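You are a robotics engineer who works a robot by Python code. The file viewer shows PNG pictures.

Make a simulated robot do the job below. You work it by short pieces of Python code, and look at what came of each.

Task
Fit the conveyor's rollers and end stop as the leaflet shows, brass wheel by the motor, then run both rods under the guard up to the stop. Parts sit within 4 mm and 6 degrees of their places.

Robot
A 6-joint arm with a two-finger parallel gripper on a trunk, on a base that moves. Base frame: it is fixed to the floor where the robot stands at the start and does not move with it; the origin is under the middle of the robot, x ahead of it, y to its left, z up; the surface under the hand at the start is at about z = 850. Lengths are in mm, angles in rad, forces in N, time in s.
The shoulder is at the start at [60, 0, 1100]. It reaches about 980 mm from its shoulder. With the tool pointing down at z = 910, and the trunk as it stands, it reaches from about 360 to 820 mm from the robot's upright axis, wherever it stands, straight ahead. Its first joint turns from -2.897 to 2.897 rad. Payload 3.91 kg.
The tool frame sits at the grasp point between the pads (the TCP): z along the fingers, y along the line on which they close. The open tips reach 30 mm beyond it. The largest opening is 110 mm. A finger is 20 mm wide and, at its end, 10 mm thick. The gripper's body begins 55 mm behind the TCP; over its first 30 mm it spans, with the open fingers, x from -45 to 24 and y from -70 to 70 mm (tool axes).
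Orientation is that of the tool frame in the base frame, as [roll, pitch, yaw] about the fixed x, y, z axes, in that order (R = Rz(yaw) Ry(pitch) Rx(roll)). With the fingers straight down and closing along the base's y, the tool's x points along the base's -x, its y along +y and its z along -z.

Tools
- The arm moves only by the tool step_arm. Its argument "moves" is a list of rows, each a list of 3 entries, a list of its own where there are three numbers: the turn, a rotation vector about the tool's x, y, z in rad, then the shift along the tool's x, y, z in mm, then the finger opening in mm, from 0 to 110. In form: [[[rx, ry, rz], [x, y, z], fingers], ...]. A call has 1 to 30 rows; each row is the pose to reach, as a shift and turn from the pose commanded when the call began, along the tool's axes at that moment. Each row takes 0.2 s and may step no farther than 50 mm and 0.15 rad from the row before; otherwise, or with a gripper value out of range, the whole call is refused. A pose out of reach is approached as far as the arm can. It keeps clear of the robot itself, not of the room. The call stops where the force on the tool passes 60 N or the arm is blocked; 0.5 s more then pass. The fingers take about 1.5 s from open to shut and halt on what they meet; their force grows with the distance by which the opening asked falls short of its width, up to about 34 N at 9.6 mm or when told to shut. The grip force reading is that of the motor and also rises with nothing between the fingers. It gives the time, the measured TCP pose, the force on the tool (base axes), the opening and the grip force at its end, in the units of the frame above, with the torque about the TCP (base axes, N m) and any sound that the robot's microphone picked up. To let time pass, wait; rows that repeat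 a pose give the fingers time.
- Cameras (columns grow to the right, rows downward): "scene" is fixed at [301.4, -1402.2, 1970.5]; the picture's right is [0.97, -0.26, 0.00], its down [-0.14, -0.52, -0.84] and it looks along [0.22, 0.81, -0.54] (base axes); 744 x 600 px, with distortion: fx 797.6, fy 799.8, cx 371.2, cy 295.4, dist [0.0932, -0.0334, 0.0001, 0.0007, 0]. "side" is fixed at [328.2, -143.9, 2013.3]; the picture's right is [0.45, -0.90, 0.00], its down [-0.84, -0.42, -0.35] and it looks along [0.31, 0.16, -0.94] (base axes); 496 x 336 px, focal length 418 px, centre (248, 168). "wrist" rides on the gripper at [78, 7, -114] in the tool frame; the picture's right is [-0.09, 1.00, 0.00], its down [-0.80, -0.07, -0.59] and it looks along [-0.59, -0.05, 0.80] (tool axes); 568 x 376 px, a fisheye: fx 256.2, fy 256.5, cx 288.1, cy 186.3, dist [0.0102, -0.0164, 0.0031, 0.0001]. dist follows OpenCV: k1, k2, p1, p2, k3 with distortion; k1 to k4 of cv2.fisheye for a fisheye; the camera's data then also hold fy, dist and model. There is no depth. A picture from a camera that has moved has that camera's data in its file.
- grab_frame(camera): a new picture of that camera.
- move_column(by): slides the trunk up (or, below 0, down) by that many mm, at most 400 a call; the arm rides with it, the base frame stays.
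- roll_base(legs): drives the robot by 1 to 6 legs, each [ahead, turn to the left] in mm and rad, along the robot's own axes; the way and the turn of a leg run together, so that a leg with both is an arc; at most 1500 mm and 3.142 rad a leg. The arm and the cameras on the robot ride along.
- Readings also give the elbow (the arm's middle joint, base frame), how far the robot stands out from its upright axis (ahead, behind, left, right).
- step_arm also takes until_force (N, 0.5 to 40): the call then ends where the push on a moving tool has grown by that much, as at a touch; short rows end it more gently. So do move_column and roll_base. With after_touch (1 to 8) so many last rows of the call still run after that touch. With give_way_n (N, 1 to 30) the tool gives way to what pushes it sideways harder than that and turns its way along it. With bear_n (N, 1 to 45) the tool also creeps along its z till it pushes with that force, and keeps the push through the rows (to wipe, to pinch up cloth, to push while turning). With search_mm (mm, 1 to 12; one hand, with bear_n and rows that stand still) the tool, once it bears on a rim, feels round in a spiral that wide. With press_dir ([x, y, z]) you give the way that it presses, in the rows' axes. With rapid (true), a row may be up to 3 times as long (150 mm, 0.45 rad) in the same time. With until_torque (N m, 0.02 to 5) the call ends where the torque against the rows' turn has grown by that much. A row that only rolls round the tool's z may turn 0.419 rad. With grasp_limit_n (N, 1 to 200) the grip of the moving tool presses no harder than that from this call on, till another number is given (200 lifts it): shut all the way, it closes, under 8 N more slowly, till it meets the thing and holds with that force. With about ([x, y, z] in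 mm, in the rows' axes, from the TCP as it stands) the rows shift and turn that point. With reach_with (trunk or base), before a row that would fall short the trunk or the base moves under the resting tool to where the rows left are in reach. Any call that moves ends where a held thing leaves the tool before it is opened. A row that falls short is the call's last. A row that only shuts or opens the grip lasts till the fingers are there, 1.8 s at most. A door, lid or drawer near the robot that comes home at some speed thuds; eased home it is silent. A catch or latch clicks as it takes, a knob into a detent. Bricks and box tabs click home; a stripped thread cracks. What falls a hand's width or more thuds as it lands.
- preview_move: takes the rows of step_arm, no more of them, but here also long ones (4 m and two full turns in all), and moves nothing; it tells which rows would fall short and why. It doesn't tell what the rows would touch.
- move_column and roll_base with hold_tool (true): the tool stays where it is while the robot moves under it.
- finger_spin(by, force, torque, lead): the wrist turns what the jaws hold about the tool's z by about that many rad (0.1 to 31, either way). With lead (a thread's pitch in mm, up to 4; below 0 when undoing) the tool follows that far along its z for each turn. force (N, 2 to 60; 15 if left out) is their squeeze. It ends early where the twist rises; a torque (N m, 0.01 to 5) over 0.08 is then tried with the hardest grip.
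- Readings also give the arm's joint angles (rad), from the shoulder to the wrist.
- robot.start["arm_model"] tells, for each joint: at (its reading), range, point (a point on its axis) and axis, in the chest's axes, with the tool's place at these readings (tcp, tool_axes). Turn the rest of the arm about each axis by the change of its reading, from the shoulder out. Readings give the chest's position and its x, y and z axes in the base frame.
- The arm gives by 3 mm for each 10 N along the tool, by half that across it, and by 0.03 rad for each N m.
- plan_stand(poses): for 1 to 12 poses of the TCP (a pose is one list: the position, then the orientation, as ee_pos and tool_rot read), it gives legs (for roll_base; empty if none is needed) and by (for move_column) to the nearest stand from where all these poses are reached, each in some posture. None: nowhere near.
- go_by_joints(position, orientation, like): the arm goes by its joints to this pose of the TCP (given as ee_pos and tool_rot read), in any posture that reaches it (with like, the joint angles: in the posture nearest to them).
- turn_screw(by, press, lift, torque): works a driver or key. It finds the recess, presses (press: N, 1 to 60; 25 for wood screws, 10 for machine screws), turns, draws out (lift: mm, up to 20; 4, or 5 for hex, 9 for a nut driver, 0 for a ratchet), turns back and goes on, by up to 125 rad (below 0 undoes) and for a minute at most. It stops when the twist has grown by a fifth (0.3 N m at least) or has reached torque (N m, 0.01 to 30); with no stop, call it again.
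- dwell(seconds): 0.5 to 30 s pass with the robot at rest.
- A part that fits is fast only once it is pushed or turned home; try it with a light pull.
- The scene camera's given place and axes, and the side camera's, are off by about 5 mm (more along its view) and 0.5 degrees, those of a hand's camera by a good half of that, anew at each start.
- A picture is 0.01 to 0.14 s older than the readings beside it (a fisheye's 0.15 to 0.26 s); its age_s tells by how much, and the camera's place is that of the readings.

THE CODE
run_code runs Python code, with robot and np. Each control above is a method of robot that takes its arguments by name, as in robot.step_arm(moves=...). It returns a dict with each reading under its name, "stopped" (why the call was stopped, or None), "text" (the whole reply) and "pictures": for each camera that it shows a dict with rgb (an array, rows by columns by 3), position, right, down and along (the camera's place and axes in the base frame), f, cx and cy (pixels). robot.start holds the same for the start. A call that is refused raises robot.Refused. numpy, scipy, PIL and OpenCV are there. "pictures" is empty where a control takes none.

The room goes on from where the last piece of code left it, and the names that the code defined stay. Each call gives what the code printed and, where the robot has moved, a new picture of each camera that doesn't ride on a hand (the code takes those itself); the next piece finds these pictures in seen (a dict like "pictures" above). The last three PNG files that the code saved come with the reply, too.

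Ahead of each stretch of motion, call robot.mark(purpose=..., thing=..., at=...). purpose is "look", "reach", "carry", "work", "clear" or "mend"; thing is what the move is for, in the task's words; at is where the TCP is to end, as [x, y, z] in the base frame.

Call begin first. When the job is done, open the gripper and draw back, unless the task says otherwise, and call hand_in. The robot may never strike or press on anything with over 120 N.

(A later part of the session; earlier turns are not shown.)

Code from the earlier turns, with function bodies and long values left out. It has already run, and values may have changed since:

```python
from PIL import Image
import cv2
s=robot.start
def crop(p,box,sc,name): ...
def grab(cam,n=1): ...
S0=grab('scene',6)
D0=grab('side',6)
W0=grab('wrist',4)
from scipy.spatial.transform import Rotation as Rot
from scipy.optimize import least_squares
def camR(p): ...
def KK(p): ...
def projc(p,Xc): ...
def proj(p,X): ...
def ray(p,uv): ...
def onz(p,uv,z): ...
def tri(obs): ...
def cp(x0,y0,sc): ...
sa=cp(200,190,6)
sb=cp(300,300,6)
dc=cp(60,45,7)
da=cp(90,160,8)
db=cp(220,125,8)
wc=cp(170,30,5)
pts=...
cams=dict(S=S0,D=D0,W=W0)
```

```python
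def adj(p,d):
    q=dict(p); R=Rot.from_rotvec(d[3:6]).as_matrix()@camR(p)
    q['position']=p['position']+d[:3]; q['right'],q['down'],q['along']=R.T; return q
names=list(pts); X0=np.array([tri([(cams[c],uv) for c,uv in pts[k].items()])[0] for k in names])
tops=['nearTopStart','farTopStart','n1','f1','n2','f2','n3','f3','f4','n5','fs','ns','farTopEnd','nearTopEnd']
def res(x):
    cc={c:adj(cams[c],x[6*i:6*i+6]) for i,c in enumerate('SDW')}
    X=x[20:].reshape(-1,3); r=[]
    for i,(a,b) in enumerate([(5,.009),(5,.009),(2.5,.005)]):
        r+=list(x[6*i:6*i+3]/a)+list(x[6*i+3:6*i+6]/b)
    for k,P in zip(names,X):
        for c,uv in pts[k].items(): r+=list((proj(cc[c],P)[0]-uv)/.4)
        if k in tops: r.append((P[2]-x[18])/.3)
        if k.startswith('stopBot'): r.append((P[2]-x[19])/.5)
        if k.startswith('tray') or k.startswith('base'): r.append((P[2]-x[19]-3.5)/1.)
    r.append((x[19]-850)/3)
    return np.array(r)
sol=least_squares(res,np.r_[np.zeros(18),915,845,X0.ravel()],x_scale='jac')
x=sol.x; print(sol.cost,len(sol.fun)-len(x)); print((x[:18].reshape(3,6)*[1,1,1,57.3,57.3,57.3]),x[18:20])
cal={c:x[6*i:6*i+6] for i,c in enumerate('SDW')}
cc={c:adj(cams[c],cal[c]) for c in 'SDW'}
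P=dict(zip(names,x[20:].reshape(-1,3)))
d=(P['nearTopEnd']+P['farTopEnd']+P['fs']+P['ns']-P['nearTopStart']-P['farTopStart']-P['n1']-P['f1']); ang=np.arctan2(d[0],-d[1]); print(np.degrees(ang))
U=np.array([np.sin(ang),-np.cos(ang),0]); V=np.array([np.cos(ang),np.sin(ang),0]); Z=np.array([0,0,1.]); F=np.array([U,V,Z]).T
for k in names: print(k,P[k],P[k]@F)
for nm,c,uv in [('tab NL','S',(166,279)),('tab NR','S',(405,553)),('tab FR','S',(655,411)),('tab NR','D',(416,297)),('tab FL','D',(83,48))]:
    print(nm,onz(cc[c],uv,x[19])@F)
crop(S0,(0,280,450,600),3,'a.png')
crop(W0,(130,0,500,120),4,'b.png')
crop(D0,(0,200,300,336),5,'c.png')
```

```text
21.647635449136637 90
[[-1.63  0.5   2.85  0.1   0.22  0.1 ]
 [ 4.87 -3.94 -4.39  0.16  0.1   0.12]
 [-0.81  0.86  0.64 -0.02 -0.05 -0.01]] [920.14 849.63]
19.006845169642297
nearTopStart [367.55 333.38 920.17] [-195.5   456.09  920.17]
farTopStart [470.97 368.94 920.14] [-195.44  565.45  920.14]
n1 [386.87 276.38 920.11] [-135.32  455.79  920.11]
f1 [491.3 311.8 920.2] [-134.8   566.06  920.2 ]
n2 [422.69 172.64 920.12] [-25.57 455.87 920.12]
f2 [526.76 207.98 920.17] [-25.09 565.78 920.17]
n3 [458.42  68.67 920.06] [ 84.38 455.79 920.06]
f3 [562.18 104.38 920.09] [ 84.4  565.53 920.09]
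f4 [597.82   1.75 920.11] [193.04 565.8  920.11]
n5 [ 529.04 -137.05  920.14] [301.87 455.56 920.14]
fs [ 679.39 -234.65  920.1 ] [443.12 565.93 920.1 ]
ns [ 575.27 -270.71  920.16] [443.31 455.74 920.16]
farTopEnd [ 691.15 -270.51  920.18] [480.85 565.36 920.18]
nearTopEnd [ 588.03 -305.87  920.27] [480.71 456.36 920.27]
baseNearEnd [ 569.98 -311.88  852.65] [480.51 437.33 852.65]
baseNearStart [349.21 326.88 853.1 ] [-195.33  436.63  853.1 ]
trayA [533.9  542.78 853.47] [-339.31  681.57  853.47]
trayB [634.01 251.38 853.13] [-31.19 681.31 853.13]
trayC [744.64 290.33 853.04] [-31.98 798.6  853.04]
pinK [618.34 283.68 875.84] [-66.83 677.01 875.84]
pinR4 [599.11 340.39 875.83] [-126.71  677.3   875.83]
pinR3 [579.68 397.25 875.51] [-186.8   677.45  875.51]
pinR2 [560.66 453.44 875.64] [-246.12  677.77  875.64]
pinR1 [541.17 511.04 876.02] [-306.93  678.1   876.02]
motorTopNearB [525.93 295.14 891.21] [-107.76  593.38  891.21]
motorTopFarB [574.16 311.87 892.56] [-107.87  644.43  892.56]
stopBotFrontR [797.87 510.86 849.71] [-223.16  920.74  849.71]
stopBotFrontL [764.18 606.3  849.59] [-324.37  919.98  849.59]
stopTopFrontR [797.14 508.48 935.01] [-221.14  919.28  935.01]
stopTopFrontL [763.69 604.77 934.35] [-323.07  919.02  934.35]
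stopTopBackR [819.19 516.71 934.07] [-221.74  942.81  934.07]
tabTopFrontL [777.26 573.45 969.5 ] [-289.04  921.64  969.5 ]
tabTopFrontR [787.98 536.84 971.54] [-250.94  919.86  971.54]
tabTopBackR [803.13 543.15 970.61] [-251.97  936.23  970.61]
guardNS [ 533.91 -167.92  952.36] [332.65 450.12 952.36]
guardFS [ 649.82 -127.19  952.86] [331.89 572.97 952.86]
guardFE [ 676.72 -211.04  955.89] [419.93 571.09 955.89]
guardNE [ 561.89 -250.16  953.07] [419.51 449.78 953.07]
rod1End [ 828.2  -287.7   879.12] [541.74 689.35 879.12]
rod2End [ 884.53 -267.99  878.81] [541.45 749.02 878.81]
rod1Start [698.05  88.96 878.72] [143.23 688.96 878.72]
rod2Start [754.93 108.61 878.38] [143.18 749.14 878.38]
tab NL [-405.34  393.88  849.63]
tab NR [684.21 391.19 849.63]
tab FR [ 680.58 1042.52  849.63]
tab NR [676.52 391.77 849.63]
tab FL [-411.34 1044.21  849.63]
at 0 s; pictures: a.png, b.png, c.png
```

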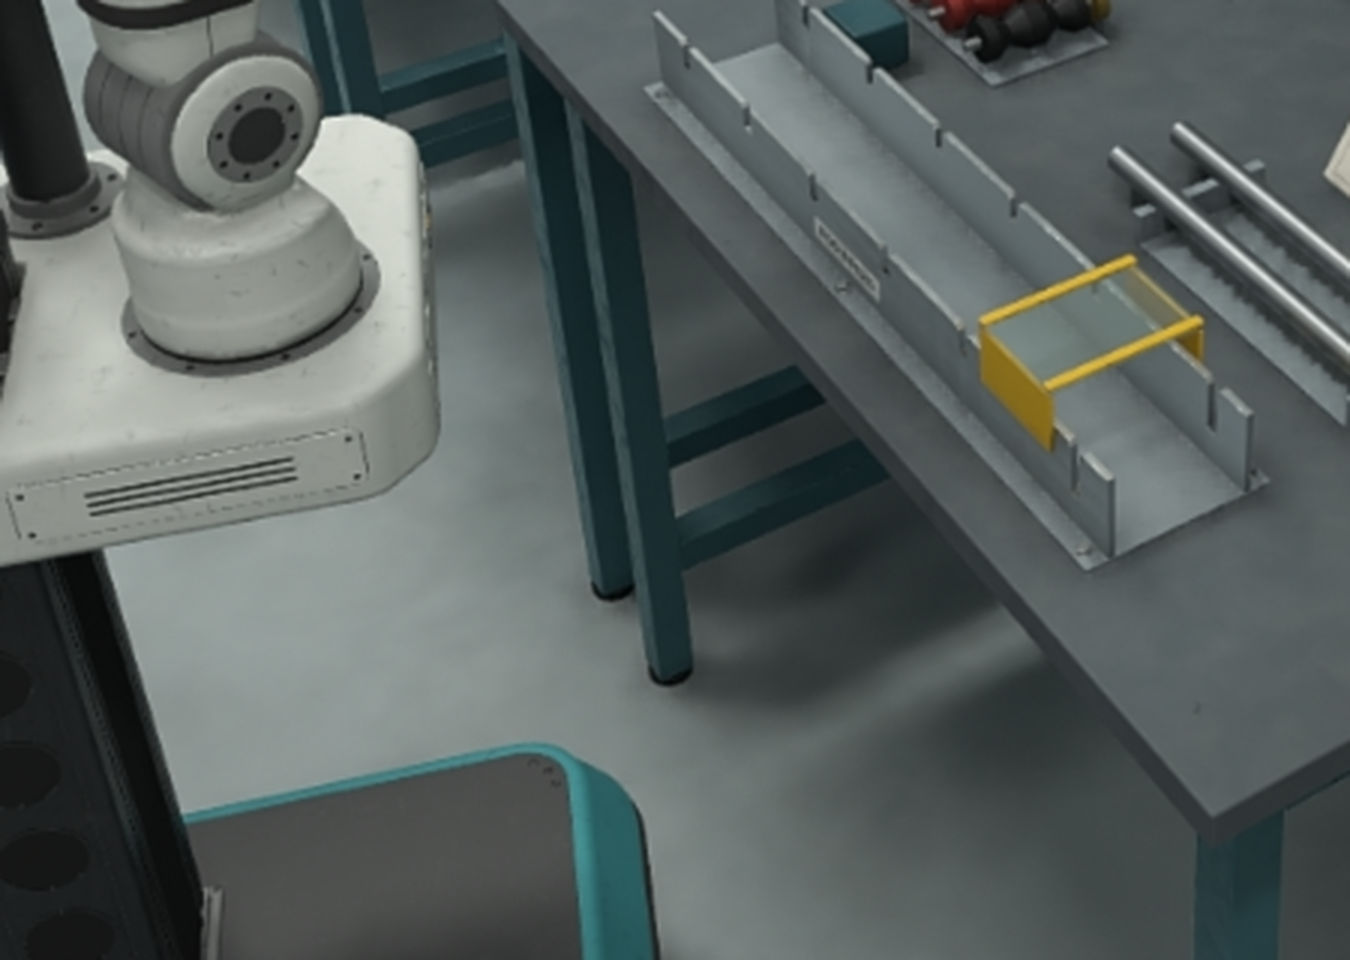

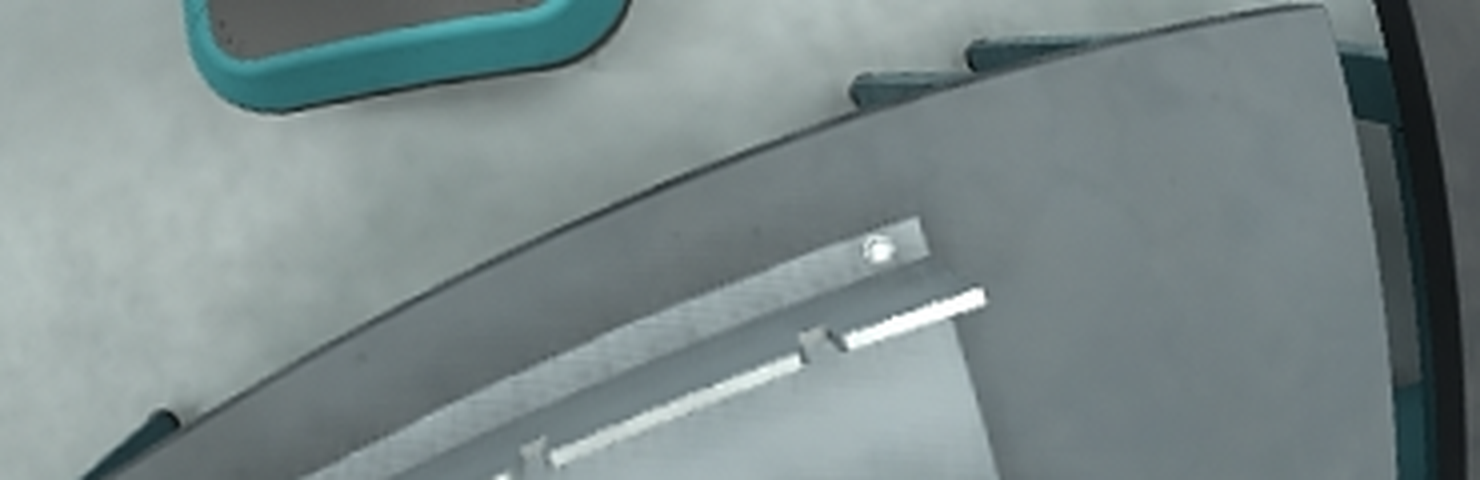

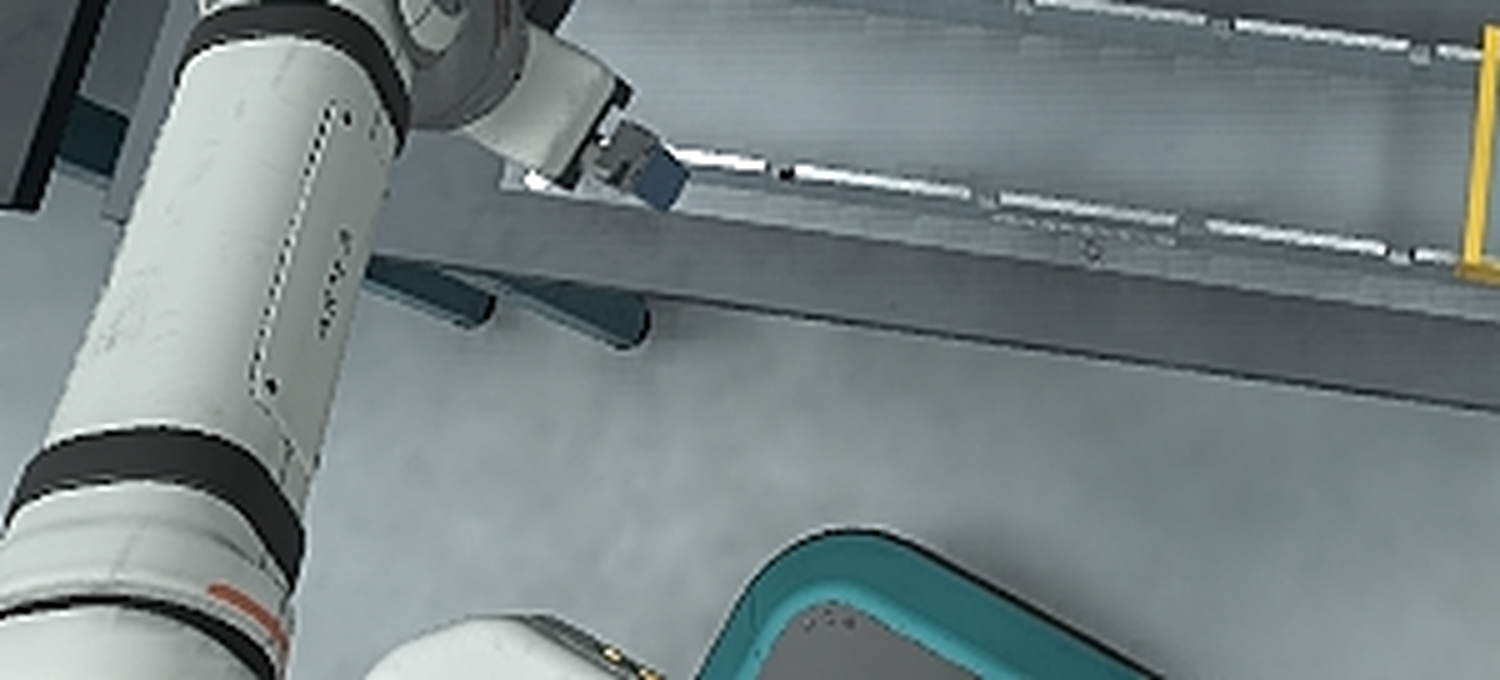

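```python
def Wd(u,v,z): return F@np.array([u,v,z],float)
def Rdown(yaw):  # yaw: angle of tool -x axis from base +x
    return Rot.from_euler('z',yaw).as_matrix()@np.diag([-1.,1,-1])
def rpy(R): return Rot.from_matrix(R).as_euler('xyz')
Rr=Rdown(ang); Rp=Rdown(ang+np.pi/2); Rm=Rdown(ang-np.pi/2)
poses=[(Wd(-67,740,890),Rr),(Wd(-307,740,890),Rr),(Wd(-135,511,920),Rr),(Wd(-25,511,920),Rr),(Wd(302,511,920),Rr),(Wd(-272,931,975),Rp),(Wd(-272,931,1020),Rp),(Wd(443,511,980),Rr),(Wd(342,749,895),Rm),(Wd(342,749,960),Rm),(Wd(110,486,940),Rm),(Wd(-100,511,950),Rm)]
r=robot.plan_stand(poses=[list(map(float,np.r_[p,rpy(R)])) for p,R in poses]); print(r)
for uv in [(120,318),(138,326),(143,375),(140,397),(122,412),(60,420)]: print('chest top',uv,onz(cc['S'],uv,941))
for uv in [(146,422),(125,445),(60,456)]: print('chest bot',uv,onz(cc['S'],uv,861))
for uv in [(98,323),(110,324),(133,335),(75,334)]: print('chest top side',uv,onz(cc['D'],uv,941))
print('leg',onz(cc['S'],(223,504),0)@F, onz(cc['D'],(126,265),0)@F)
for uv in [(198,27),(270,17),(178,10),(287,2)]: print('base',onz(cc['W'],uv,60),onz(cc['W'],uv,150))
```

```text
{'stopped': None, 'text': 'legs: None\nby: None', 'legs': None, 'by': None, 'pictures': {}}
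chest top (120, 318) [136.33 210.29 941.  ]
chest top (138, 326) [174.66 166.65 941.  ]
chest top (143, 375) [180.57 -17.41 941.  ]
chest top (140, 397) [173.06 -87.65 941.  ]
chest top (122, 412) [ 138.81 -124.25  941.  ]
chest top (60, 420) [  26.27 -115.63  941.  ]
chest bot (146, 422) [173.26 -70.69 861.  ]
chest bot (125, 445) [ 131.68 -128.62  861.  ]
chest bot (60, 456) [  11.26 -125.33  861.  ]
chest top side (98, 323) [172.78 177.77 941.  ]
chest top side (110, 324) [183.78 150.8  941.  ]
chest top side (133, 335) [187.64  88.48 941.  ]
chest top side (75, 334) [127.76 212.96 941.  ]
leg [-363.59  446.03   -0.  ] [-363.78  448.88    0.  ]
base [ 251.46 -186.97   60.  ] [ 254.72 -156.45  150.  ]
base [262.18 143.56  60.  ] [264.63 149.33 150.  ]
base [ 143.67 -270.72   60.  ] [ 155.01 -233.93  150.  ]
base [199.56 223.49  60.  ] [206.71 223.27 150.  ]
at 0 s; pictures: scene, side
```

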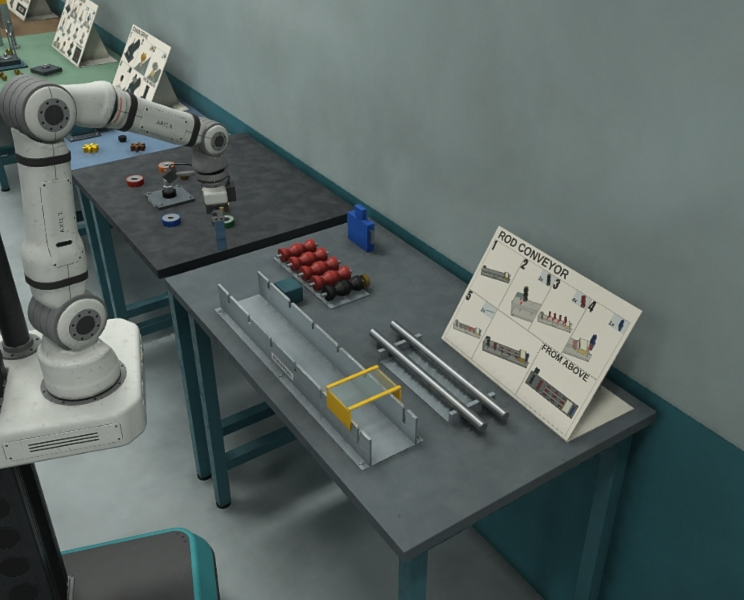

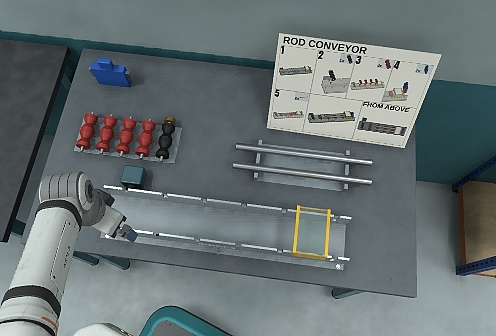

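```python
def ps(idx):
    r=robot.plan_stand(poses=[list(map(float,np.r_[poses[i][0],rpy(poses[i][1])])) for i in idx]); print(idx,r['legs'],r['by'])
ps([0,1,2,3,4]); ps([5,6]); ps([5,6,7]); ps([8,9,10,11]); ps([0,1,2,3,4,7,8,9,10,11]); ps([5,6,7,8,9,10,11]); ps([0,1,2,3,4,5,6,7])
cmdP=np.array([372.6,213.2,1146.3]); cmdR=Rdown(0)
def row(p,R,w,P0=None,R0=None):
    P0=cmdP if P0 is None else P0; R0=cmdR if R0 is None else R0
    return [Rot.from_matrix(R0.T@R).as_rotvec().tolist(),(R0.T@(p-P0)).tolist(),float(w)]
dirv=np.array([np.cos(.5),np.sin(.5),0])
for z in (900,940,980,1040):
    for rr in (260,290,310,740,755,765,775):
        r=robot.preview_move(moves=[row(np.array([60,0,z])+rr*dirv,Rr,60)])
        print(z,rr,r['text'][:200].replace('\n',' | '))
```

```text
[0, 1, 2, 3, 4] [[0.0, 1.107], [167.7, 0.0], [0.0, -1.107]] 0.0
[5, 6] [[0.0, 0.38], [403.9, 0.0], [0.0, -0.119]] -200.0
[5, 6, 7] [[0.0, 0.38], [403.9, 0.0], [0.0, -0.119]] -200.0
[8, 9, 10, 11] [[0.0, -0.464], [167.7, 0.0], [0.0, 0.464]] 0.0
[0, 1, 2, 3, 4, 7, 8, 9, 10, 11] [[150.0, 0.0], [0.0, 0.262]] 0.0
[5, 6, 7, 8, 9, 10, 11] [[0.0, 0.38], [403.9, 0.0], [0.0, -0.119]] -300.0
[0, 1, 2, 3, 4, 5, 6, 7] [[0.0, 0.197], [382.4, 0.0], [0.0, 0.065]] -300.0
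900 260 would fall short: row 1 (row 1: joint 3 at its end (1 is at the shoulder); short by 66.0 mm and 0.07 rad; the last pose is in reach with the trunk moved by -150.0 mm; with reach_with the robot looks f
900 290 would fall short: row 1 (row 1: joint 3 at its end (1 is at the shoulder); short by 12.0 mm and 0.017 rad; the last pose is in reach with the trunk moved by -50.0 mm; with reach_with the robot looks f
900 310 every row is in reach
900 740 every row is in reach
900 755 every row is in reach
900 765 every row is in reach
900 775 every row is in reach
940 260 would fall short: row 1 (row 1: joint 3 at its end (1 is at the shoulder); short by 46.0 mm and 0.052 rad; the last pose is in reach with the trunk moved by -100.0 mm; with reach_with the robot looks 
940 290 every row is in reach
940 310 every row is in reach
940 740 every row is in reach
940 755 every row is in reach
940 765 every row is in reach
940 775 every row is in reach
980 260 would fall short: row 1 (row 1: joint 3 at its end (1 is at the shoulder); short by 28.0 mm and 0.035 rad; the last pose is in reach with the trunk moved by -50.0 mm; with reach_with the robot looks f
980 290 every row is in reach
980 310 every row is in reach
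980 740 every row is in reach
980 755 every row is in reach
980 765 every row is in reach
980 775 would fall short: row 1 (row 1: the arm is stretched; short by 8.0 mm and 0.0 rad; no clear posture reaches the last pose from here; it does with the base 100.0 mm ahead and 0.0 to the left; it does w
1040 260 every row is in reach
1040 290 every row is in reach
1040 310 every row is in reach
1040 740 every row is in reach
1040 755 every row is in reach
1040 765 would fall short: row 1 (row 1: the arm is stretched; short by 6.0 mm and 0.0 rad; the last pose is in reach with the trunk moved by 50.0 mm; with reach_with the robot looks for a place from which the
1040 775 would fall short: row 1 (row 1: the arm is stretched; short by 17.0 mm and 0.017 rad; no clear posture reaches the last pose from here; it does with the base 100.0 mm ahead and 0.0 to the left; it doe
at 0 s; pictures: scene, side
```

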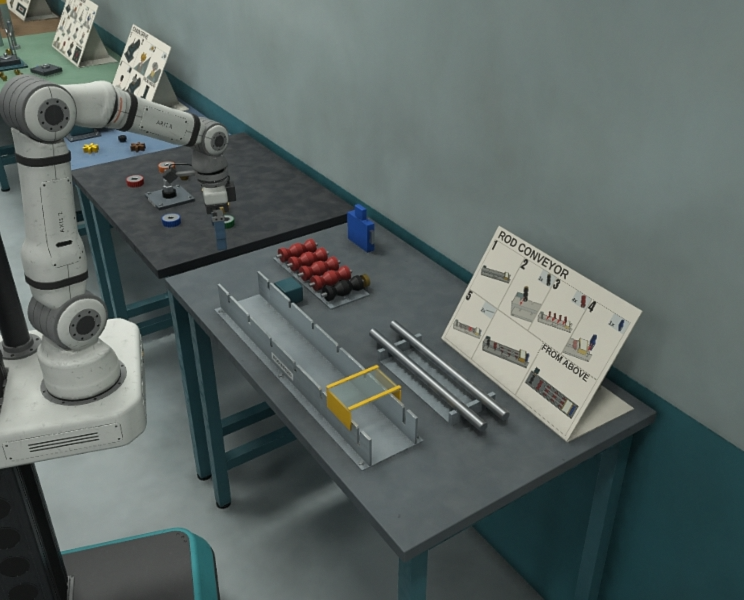

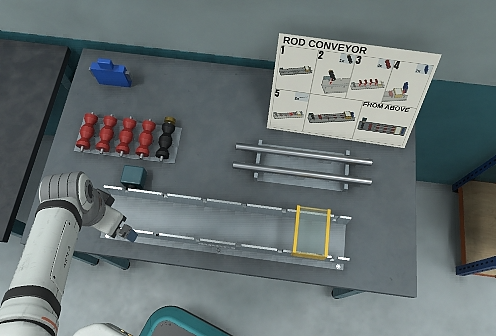

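```python
robot.mark(purpose='reach',thing='black roller with the brass wheel',at=Wd(-67,740,892).tolist())
r=robot.roll_base(legs=[[0,0.949],[182,0]],hold_tool=True)
print(r['text'])
ch=np.array(r['chest position']); ax=np.array(r['chest axes']); sh=ch+60*ax[0]; print('shoulder',sh@F)
W1=grab('wrist',3); crop(W1,(0,0,568,376),2,'c.png'); print(W1['position'],W1['along'])
```

```text
clock: 12.3
ee_pos: [371.6, 212.1, 1146.8]
tool_rot: [-3.141, -0.004, -3.141]
force: [0.2, -0.5, -0.2]
ft_torque: [0.01, 0.02, 0.01]
width: 110.0
grasp_force: 0.1
joint angles: [0.869, -0.394, 0.0, 2.433, 0.0, 1.107, 0.087]
elbow: [26.5, 182.1, 1481.8]
trunk travel left (down, up): [-525.0, 85.0]
robot x, y, heading: [112.1, 143.3, 0.957]
stands out: [271.0, 260.0, 263.0, 263.0]
chest position: [109.7, 143.1, 1099.7]
chest axes: [[0.5753, 0.818, -0.0002], [-0.818, 0.5753, 0.0], [0.0002, 0.0002, 1.0]]
shoulder [-134.73  198.94 1099.69]
[ 295.9  219.1 1260.2] [ 0.59 -0.05 -0.81]
at 12 s; pictures: scene, side, c.png
```

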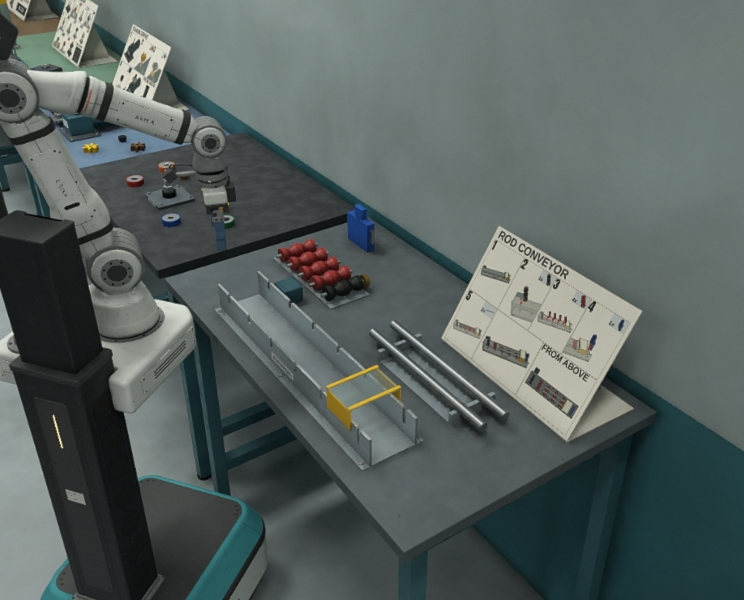

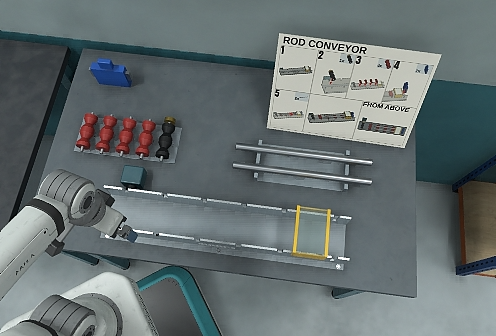

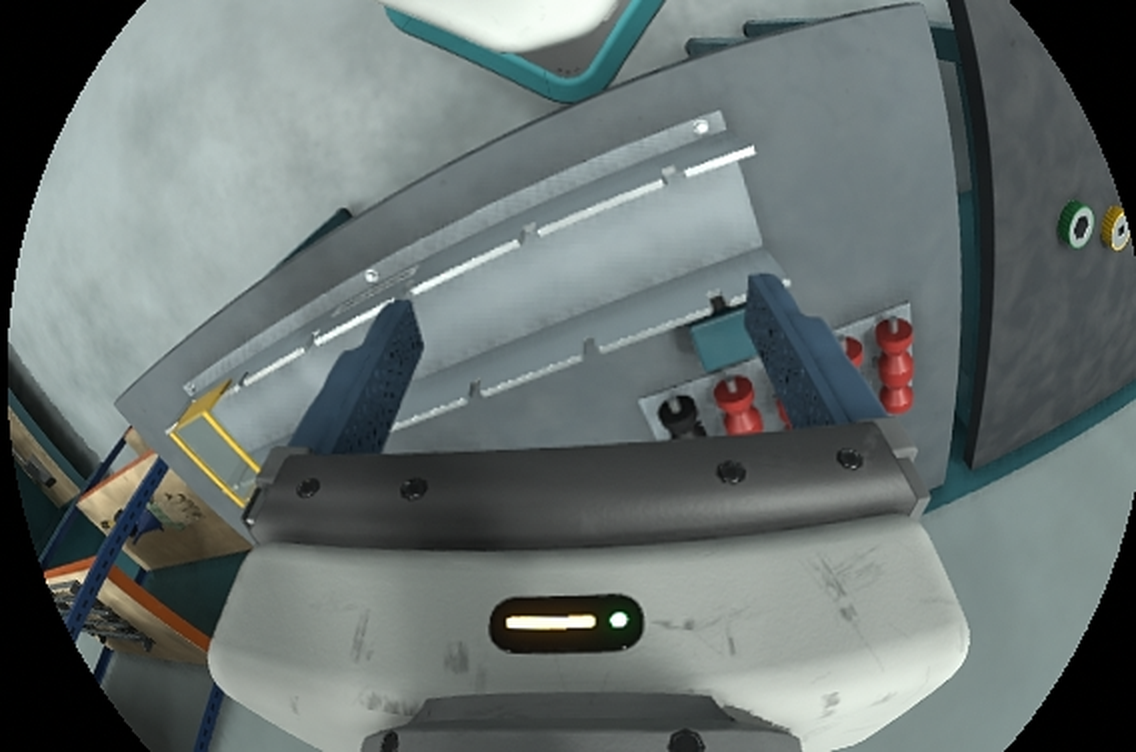

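```python
from scipy.spatial.transform import Slerp
from scipy.ndimage import gaussian_filter1d
cmdW=110.; LOG=[]
def meas(r): return np.array(r['ee_pos'],float),Rot.from_euler('xyz',r['tool_rot']).as_matrix()
def plan(wps,vmax=45.,wmax=.14,rnd=15.,acc=20.):
    # wps: list of (P,R,w); smooth path from the commanded pose, eased at both ends
    Ps=[cmdP]+[np.array(w[0],float) for w in wps]; Rs=[cmdR]+[w[1] for w in wps]; Ws=[cmdW]+[w[2] for w in wps]
    rv=[Rot.from_matrix(R@cmdR.T).as_rotvec() for R in Rs]
    Q=np.c_[np.array(Ps),np.array(rv)*vmax/wmax,Ws]
    def L(Q): 
        d=np.diff(Q,axis=0); return np.r_[0,np.cumsum(np.maximum(np.linalg.norm(d[:,:3],axis=1),np.linalg.norm(d[:,3:6],axis=1))+1e-6)]
    l=L(Q); n=max(int(l[-1]),4)+1; t=np.linspace(0,l[-1],n); q=np.stack([np.interp(t,l,Q[:,j]) for j in range(7)],1)
    if rnd and len(wps)>1:
        ext=np.r_[2*q[0]-q[:0:-1],q,2*q[-1]-q[-2::-1]]; q=gaussian_filter1d(ext,rnd,axis=0,mode='nearest')[n-1:2*n-1]; q[0]=Q[0]; q[-1]=Q[-1]
    l=L(q)
    for N in range(1,200):
        k=np.arange(N); v=np.minimum(vmax,acc*(np.minimum(k,N-1-k)+.6))
        if v.sum()>=l[-1]: break
    sN=np.cumsum(v)/v.sum()*l[-1]; qq=np.stack([np.interp(sN,l,q[:,j]) for j in range(7)],1)
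    return [(a[:3],Rot.from_rotvec(a[3:6]*wmax/vmax).as_matrix()@cmdR,float(np.clip(a[6],0,110))) for a in qq]
def run(seq,verbose=True,**kw):
    global cmdP,cmdR,cmdW,last
    r=robot.step_arm(moves=[row(*a) for a in seq],**kw); last=r
    p,R=meas(r)
    if r['stopped']: cmdP,cmdR,cmdW=p,R,seq[-1][2]; print('STOPPED',r['text'])
    else: cmdP,cmdR,cmdW=np.array(seq[-1][0]),seq[-1][1],seq[-1][2]
    e=(p-cmdP)@F; er=Rot.from_matrix(R@cmdR.T).as_rotvec()@F
    LOG.append((cmdP.copy(),cmdR.copy(),r))
    known=('clock','ee_pos','tool_rot','force','ft_torque','width','grasp_force','joint angles','elbow','trunk travel','robot x','stands out','chest')
    extra=[l for l in r['text'].split('\n') if not l.startswith(known)]
    if verbose: print('t',r['clock'],'uvz',p@F,'err',e,'mrad',(er*1000).round(0),'F',np.array(r['force'])@F,'T',np.array(r['ft_torque'])@F,'w',r['width'],'g',r['grasp_force'],'rows',len(seq),extra)
    return r
def go(wps,vmax=45.,rnd=15.,acc=20.,**kw): return run(plan(wps,vmax=vmax,rnd=rnd,acc=acc),**kw)
cmdP=np.array([372.4,212.4,1146.4]); cmdR=Rdown(0)
seq=plan([(Wd(-67,725,1020),Rr,56),(Wd(-67,740,965),Rr,56)])
for a in seq: print(a[0]@F,a[2])
print(robot.preview_move(moves=[row(*a) for a in seq])['text'])
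r=run(seq); print(r['text']); print(r['pictures'].keys())
W2=grab('wrist',3); crop(W2,(100,0,500,260),4,'c.png'); print(W2['position']@F)
```

```text
[ -79.1   431.79 1142.02] 108.13020562677923
[ -77.94  459.83 1130.35] 103.14408729819037
[ -76.32  499.27 1113.94] 96.13235839861235
[ -74.69  538.71 1097.53] 89.1206294990343
[ -73.06  578.15 1081.11] 82.10890059945625
[ -71.43  617.59 1064.7 ] 75.09717169987822
[ -69.81  657.02 1048.29] 68.08544280030017
[ -68.18  696.43 1031.8 ] 61.08463056985262
[ -67.05  728.03 1005.02] 56.21181208160233
[-67. 737. 976.] 56.00073991781144
[-67. 740. 965.] 56.0
every row is in reach
t 15.0 uvz [-67.96 738.6  963.5 ] err [-0.96 -1.4  -1.5 ] mrad [-5. -2. -5.] F [-0.43  0.89  0.9 ] T [-0.   -0.01  0.04] w 56.0 g 0.0 rows 11 ["joints allow a turn about the tool's z of: [3.142, -2.793]"]
clock: 15.0
ee_pos: [676.2, 304.8, 963.5]
tool_rot: [-3.14, -0.005, -2.815]
force: [0.7, 0.7, 0.9]
ft_torque: [-0.01, 0.0, 0.04]
width: 56.0
grasp_force: 0.0
joint angles: [0.747, 0.607, 0.0, 1.765, -0.002, 0.773, -0.115]
elbow: [401.3, 243.7, 1408.0]
joints allow a turn about the tool's z of: [3.142, -2.793]
trunk travel left (down, up): [-525.0, 85.0]
robot x, y, heading: [112.1, 143.3, 0.957]
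stands out: [519.0, 260.0, 263.0, 429.0]
chest position: [109.5, 143.0, 1099.7]
chest axes: [[0.5754, 0.8179, 0.0], [-0.8179, 0.5754, 0.0], [0.0, 0.0, 1.0]]
dict_keys([])
[ -74.19  662.48 1076.8 ]
at 15 s; pictures: scene, side, c.png
```

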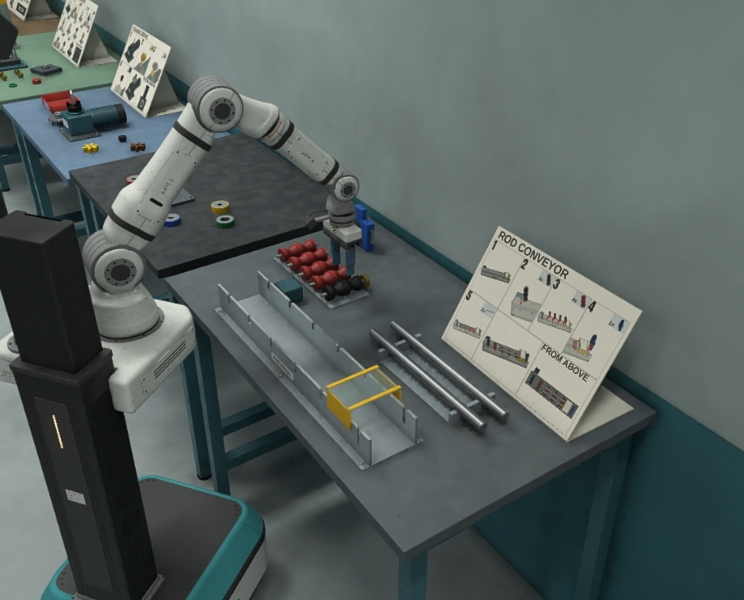

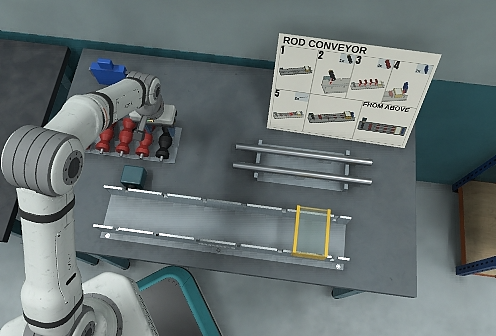

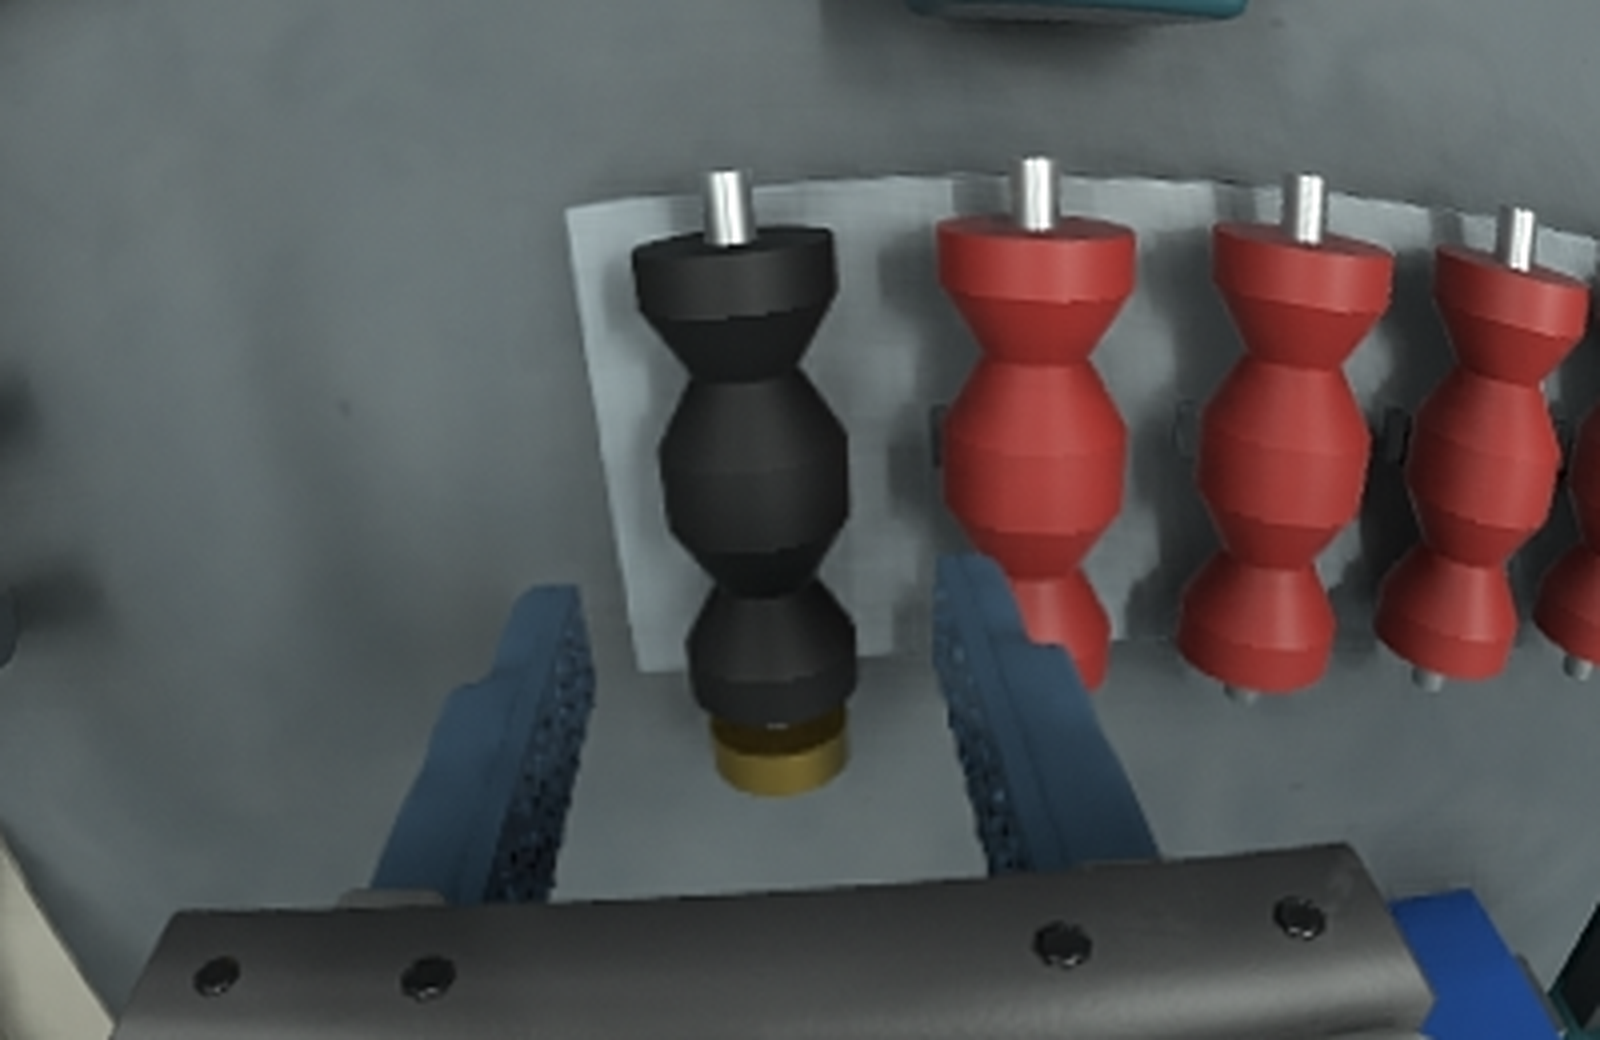

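```python
from PIL import ImageDraw
def ortho(p,z,u0,u1,v0,v1,sc,name=None,step=10,grid=True):
    us=u0+(np.arange(int((u1-u0)*sc))+.5)/sc; vs=v1-(np.arange(int((v1-v0)*sc))+.5)/sc
    uu,vv=np.meshgrid(us,vs); X=np.c_[uu.ravel(),vv.ravel(),np.full(uu.size,z)]@F.T
    m=proj(p,X).astype(np.float32).reshape(*uu.shape,2)
    a=cv2.remap(p['rgb'],m[...,0],m[...,1],cv2.INTER_CUBIC)
    im=Image.fromarray(a)
    if grid:
        d=ImageDraw.Draw(im,'RGBA')
        for u in np.arange(np.ceil(u0/step)*step,u1,step):
            d.line([((u-u0)*sc,0),((u-u0)*sc,im.height)],fill=(255,255,0,60)); d.text(((u-u0)*sc+2,2),str(int(u)),fill=(255,255,0,255))
        for v in np.arange(np.ceil(v0/step)*step,v1,step):
            d.line([(0,(v1-v)*sc),(im.width,(v1-v)*sc)],fill=(255,255,0,60)); d.text((2,(v1-v)*sc+1),str(int(v)),fill=(255,255,0,255))
    if name: im.save(name)
    return im
ortho(W2,875.5,-170,-20,660,840,7,'a.png')
ortho(W2,875.5,-340,-150,660,840,7,'b.png')
# camera-in-tool from the readings
for p,r in [(W0,s),(W2,last)]:
    pe,Re=meas(r); print(Re.T@(p['position']-pe), (Re.T@camR(p)).round(4).tolist())
print(camR(W2).round(4).tolist())
S1=grab('scene',4); D1=grab('side',4)
crop(S1,(290,190,400,320),9,'c.png')
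```

```text
[  77.81    5.38 -115.23] [[-0.0878, -0.7999, -0.5937], [0.9961, -0.0708, -0.052], [-0.0004, -0.596, 0.803]]
[  76.72    5.66 -112.93] [[-0.0883, -0.7998, -0.5937], [0.9961, -0.0716, -0.0516], [-0.0012, -0.596, 0.803]]
[[-0.236, 0.783, 0.5755], [0.9718, 0.1906, 0.1391], [-0.0008, 0.5921, -0.8059]]
at 15 s; pictures: a.png, b.png, c.png
```

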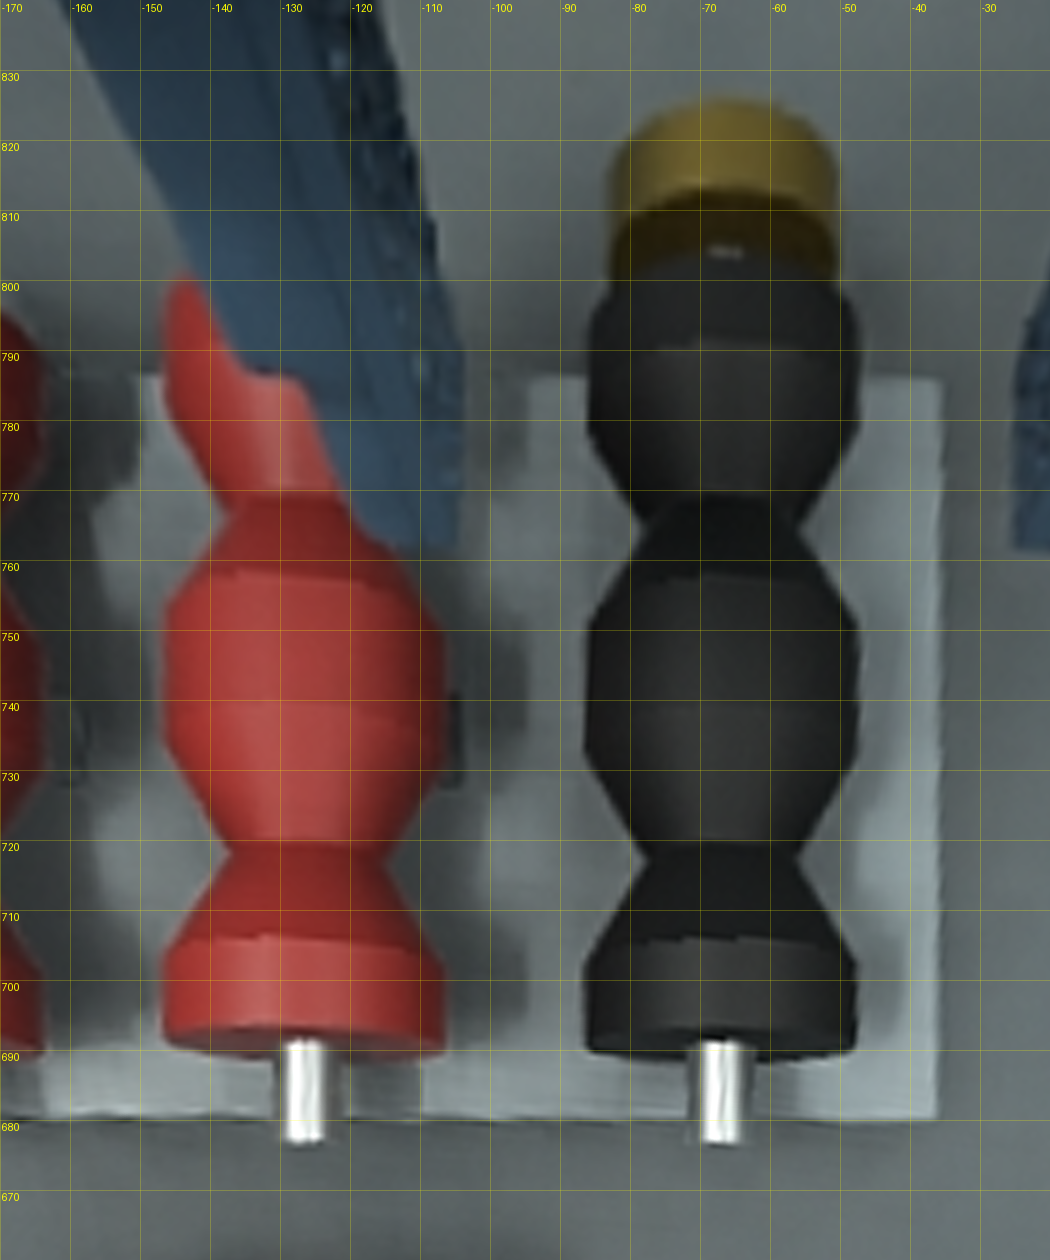

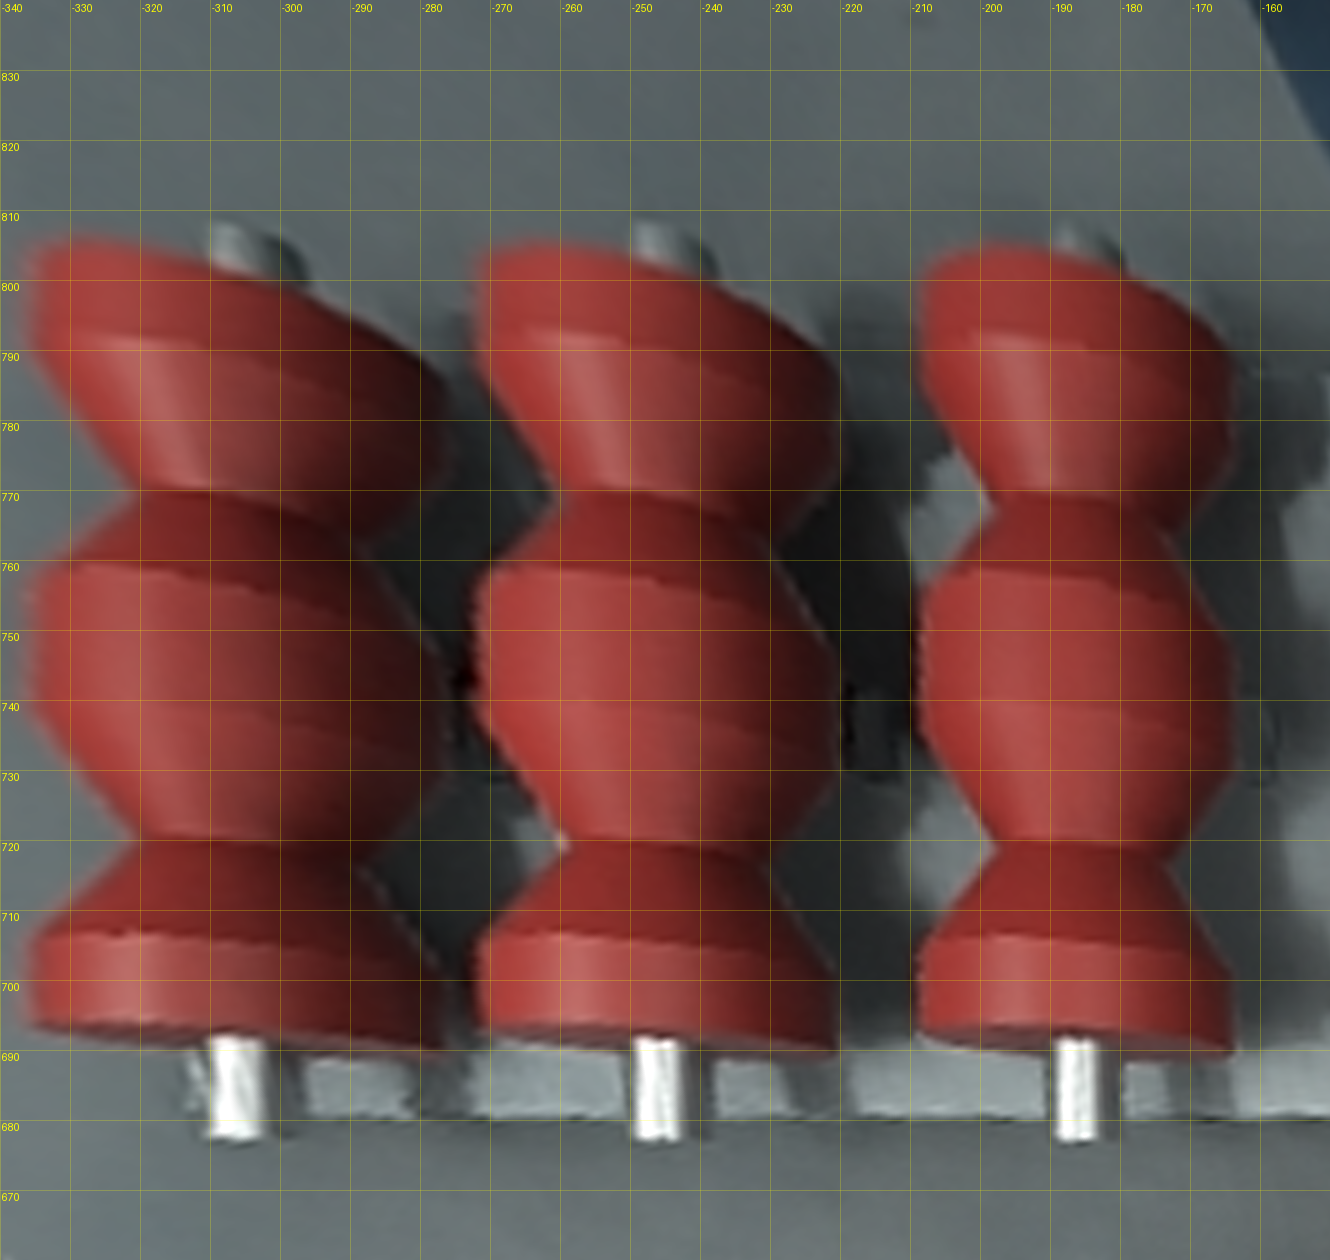

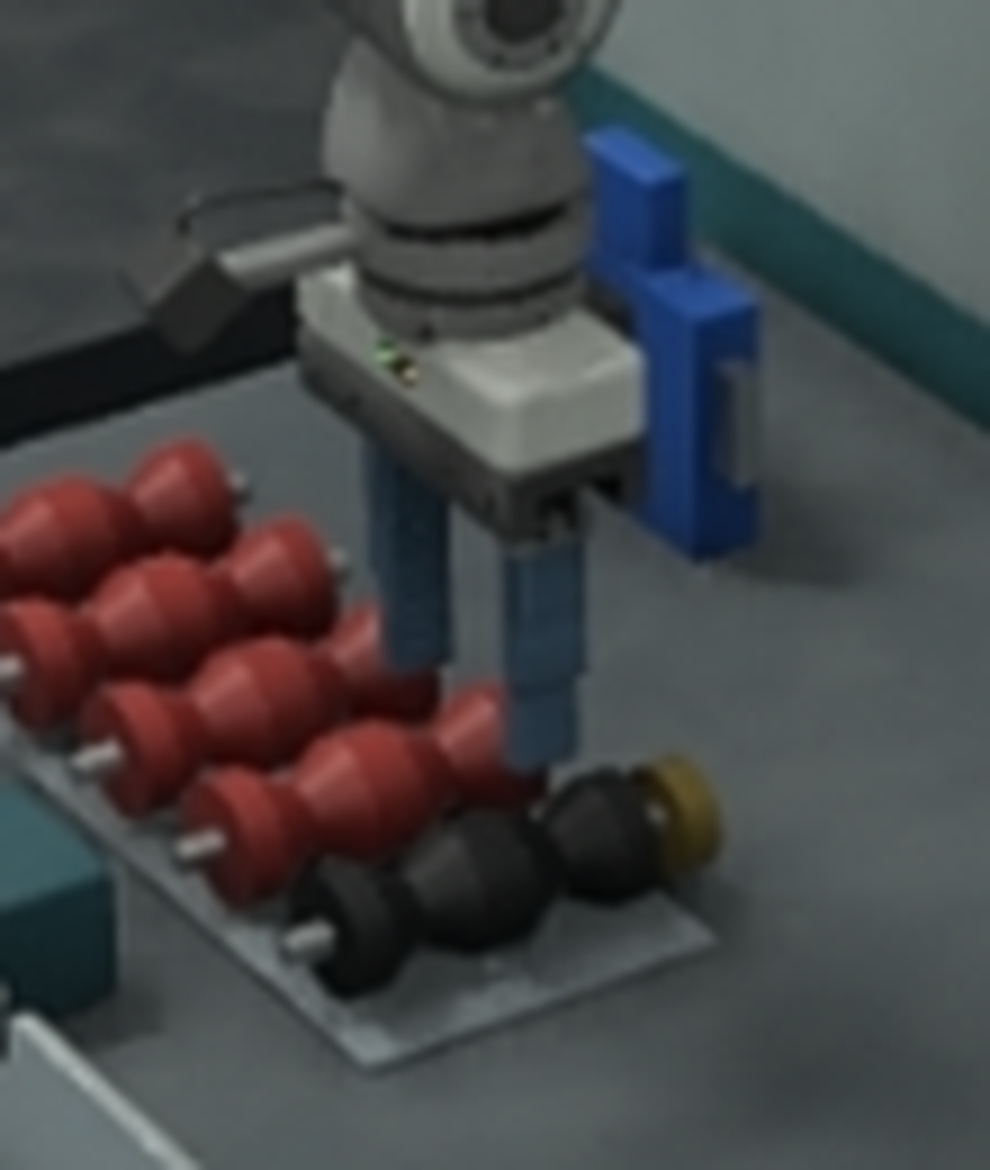

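```python
seq=plan([(Wd(-67,741,935),Rr,50),(Wd(-67,741.2,895),Rr,50)],vmax=25,acc=12,rnd=5)
r=run(seq)
W3=grab('wrist',2); crop(W3,(100,0,500,260),3,'b.png')
if not r['stopped'] and np.linalg.norm(r['force'])<5:
    r=run([(cmdP,cmdR,28.)])
    W4=grab('wrist',3); crop(W4,(100,0,500,260),4,'c.png'); print(W4['position']@F)
```

```text
t 16.4 uvz [-67.38 739.35 893.6 ] err [-0.38 -1.85 -1.4 ] mrad [-6. -3.  2.] F [0.03 0.09 0.  ] T [-0.03 -0.02 -0.03] w 50.0 g 0.0 rows 5 ["joints allow a turn about the tool's z of: [3.142, -2.793]"]
t 16.9 uvz [-67.06 739.35 893.5 ] err [-0.06 -1.85 -1.5 ] mrad [-6. -3.  2.] F [ 1.45 -0.08 -0.4 ] T [-0.01 -0.07  0.01] w 39.3 g 33.8 rows 1 ['mean force: [-0.14, -0.65, 0.03]', "joints allow a turn about the tool's z of: [3.142, -2.793]"]
[ -73.66  664.31 1007.6 ]
at 17 s; pictures: scene, side, b.png, c.png
```

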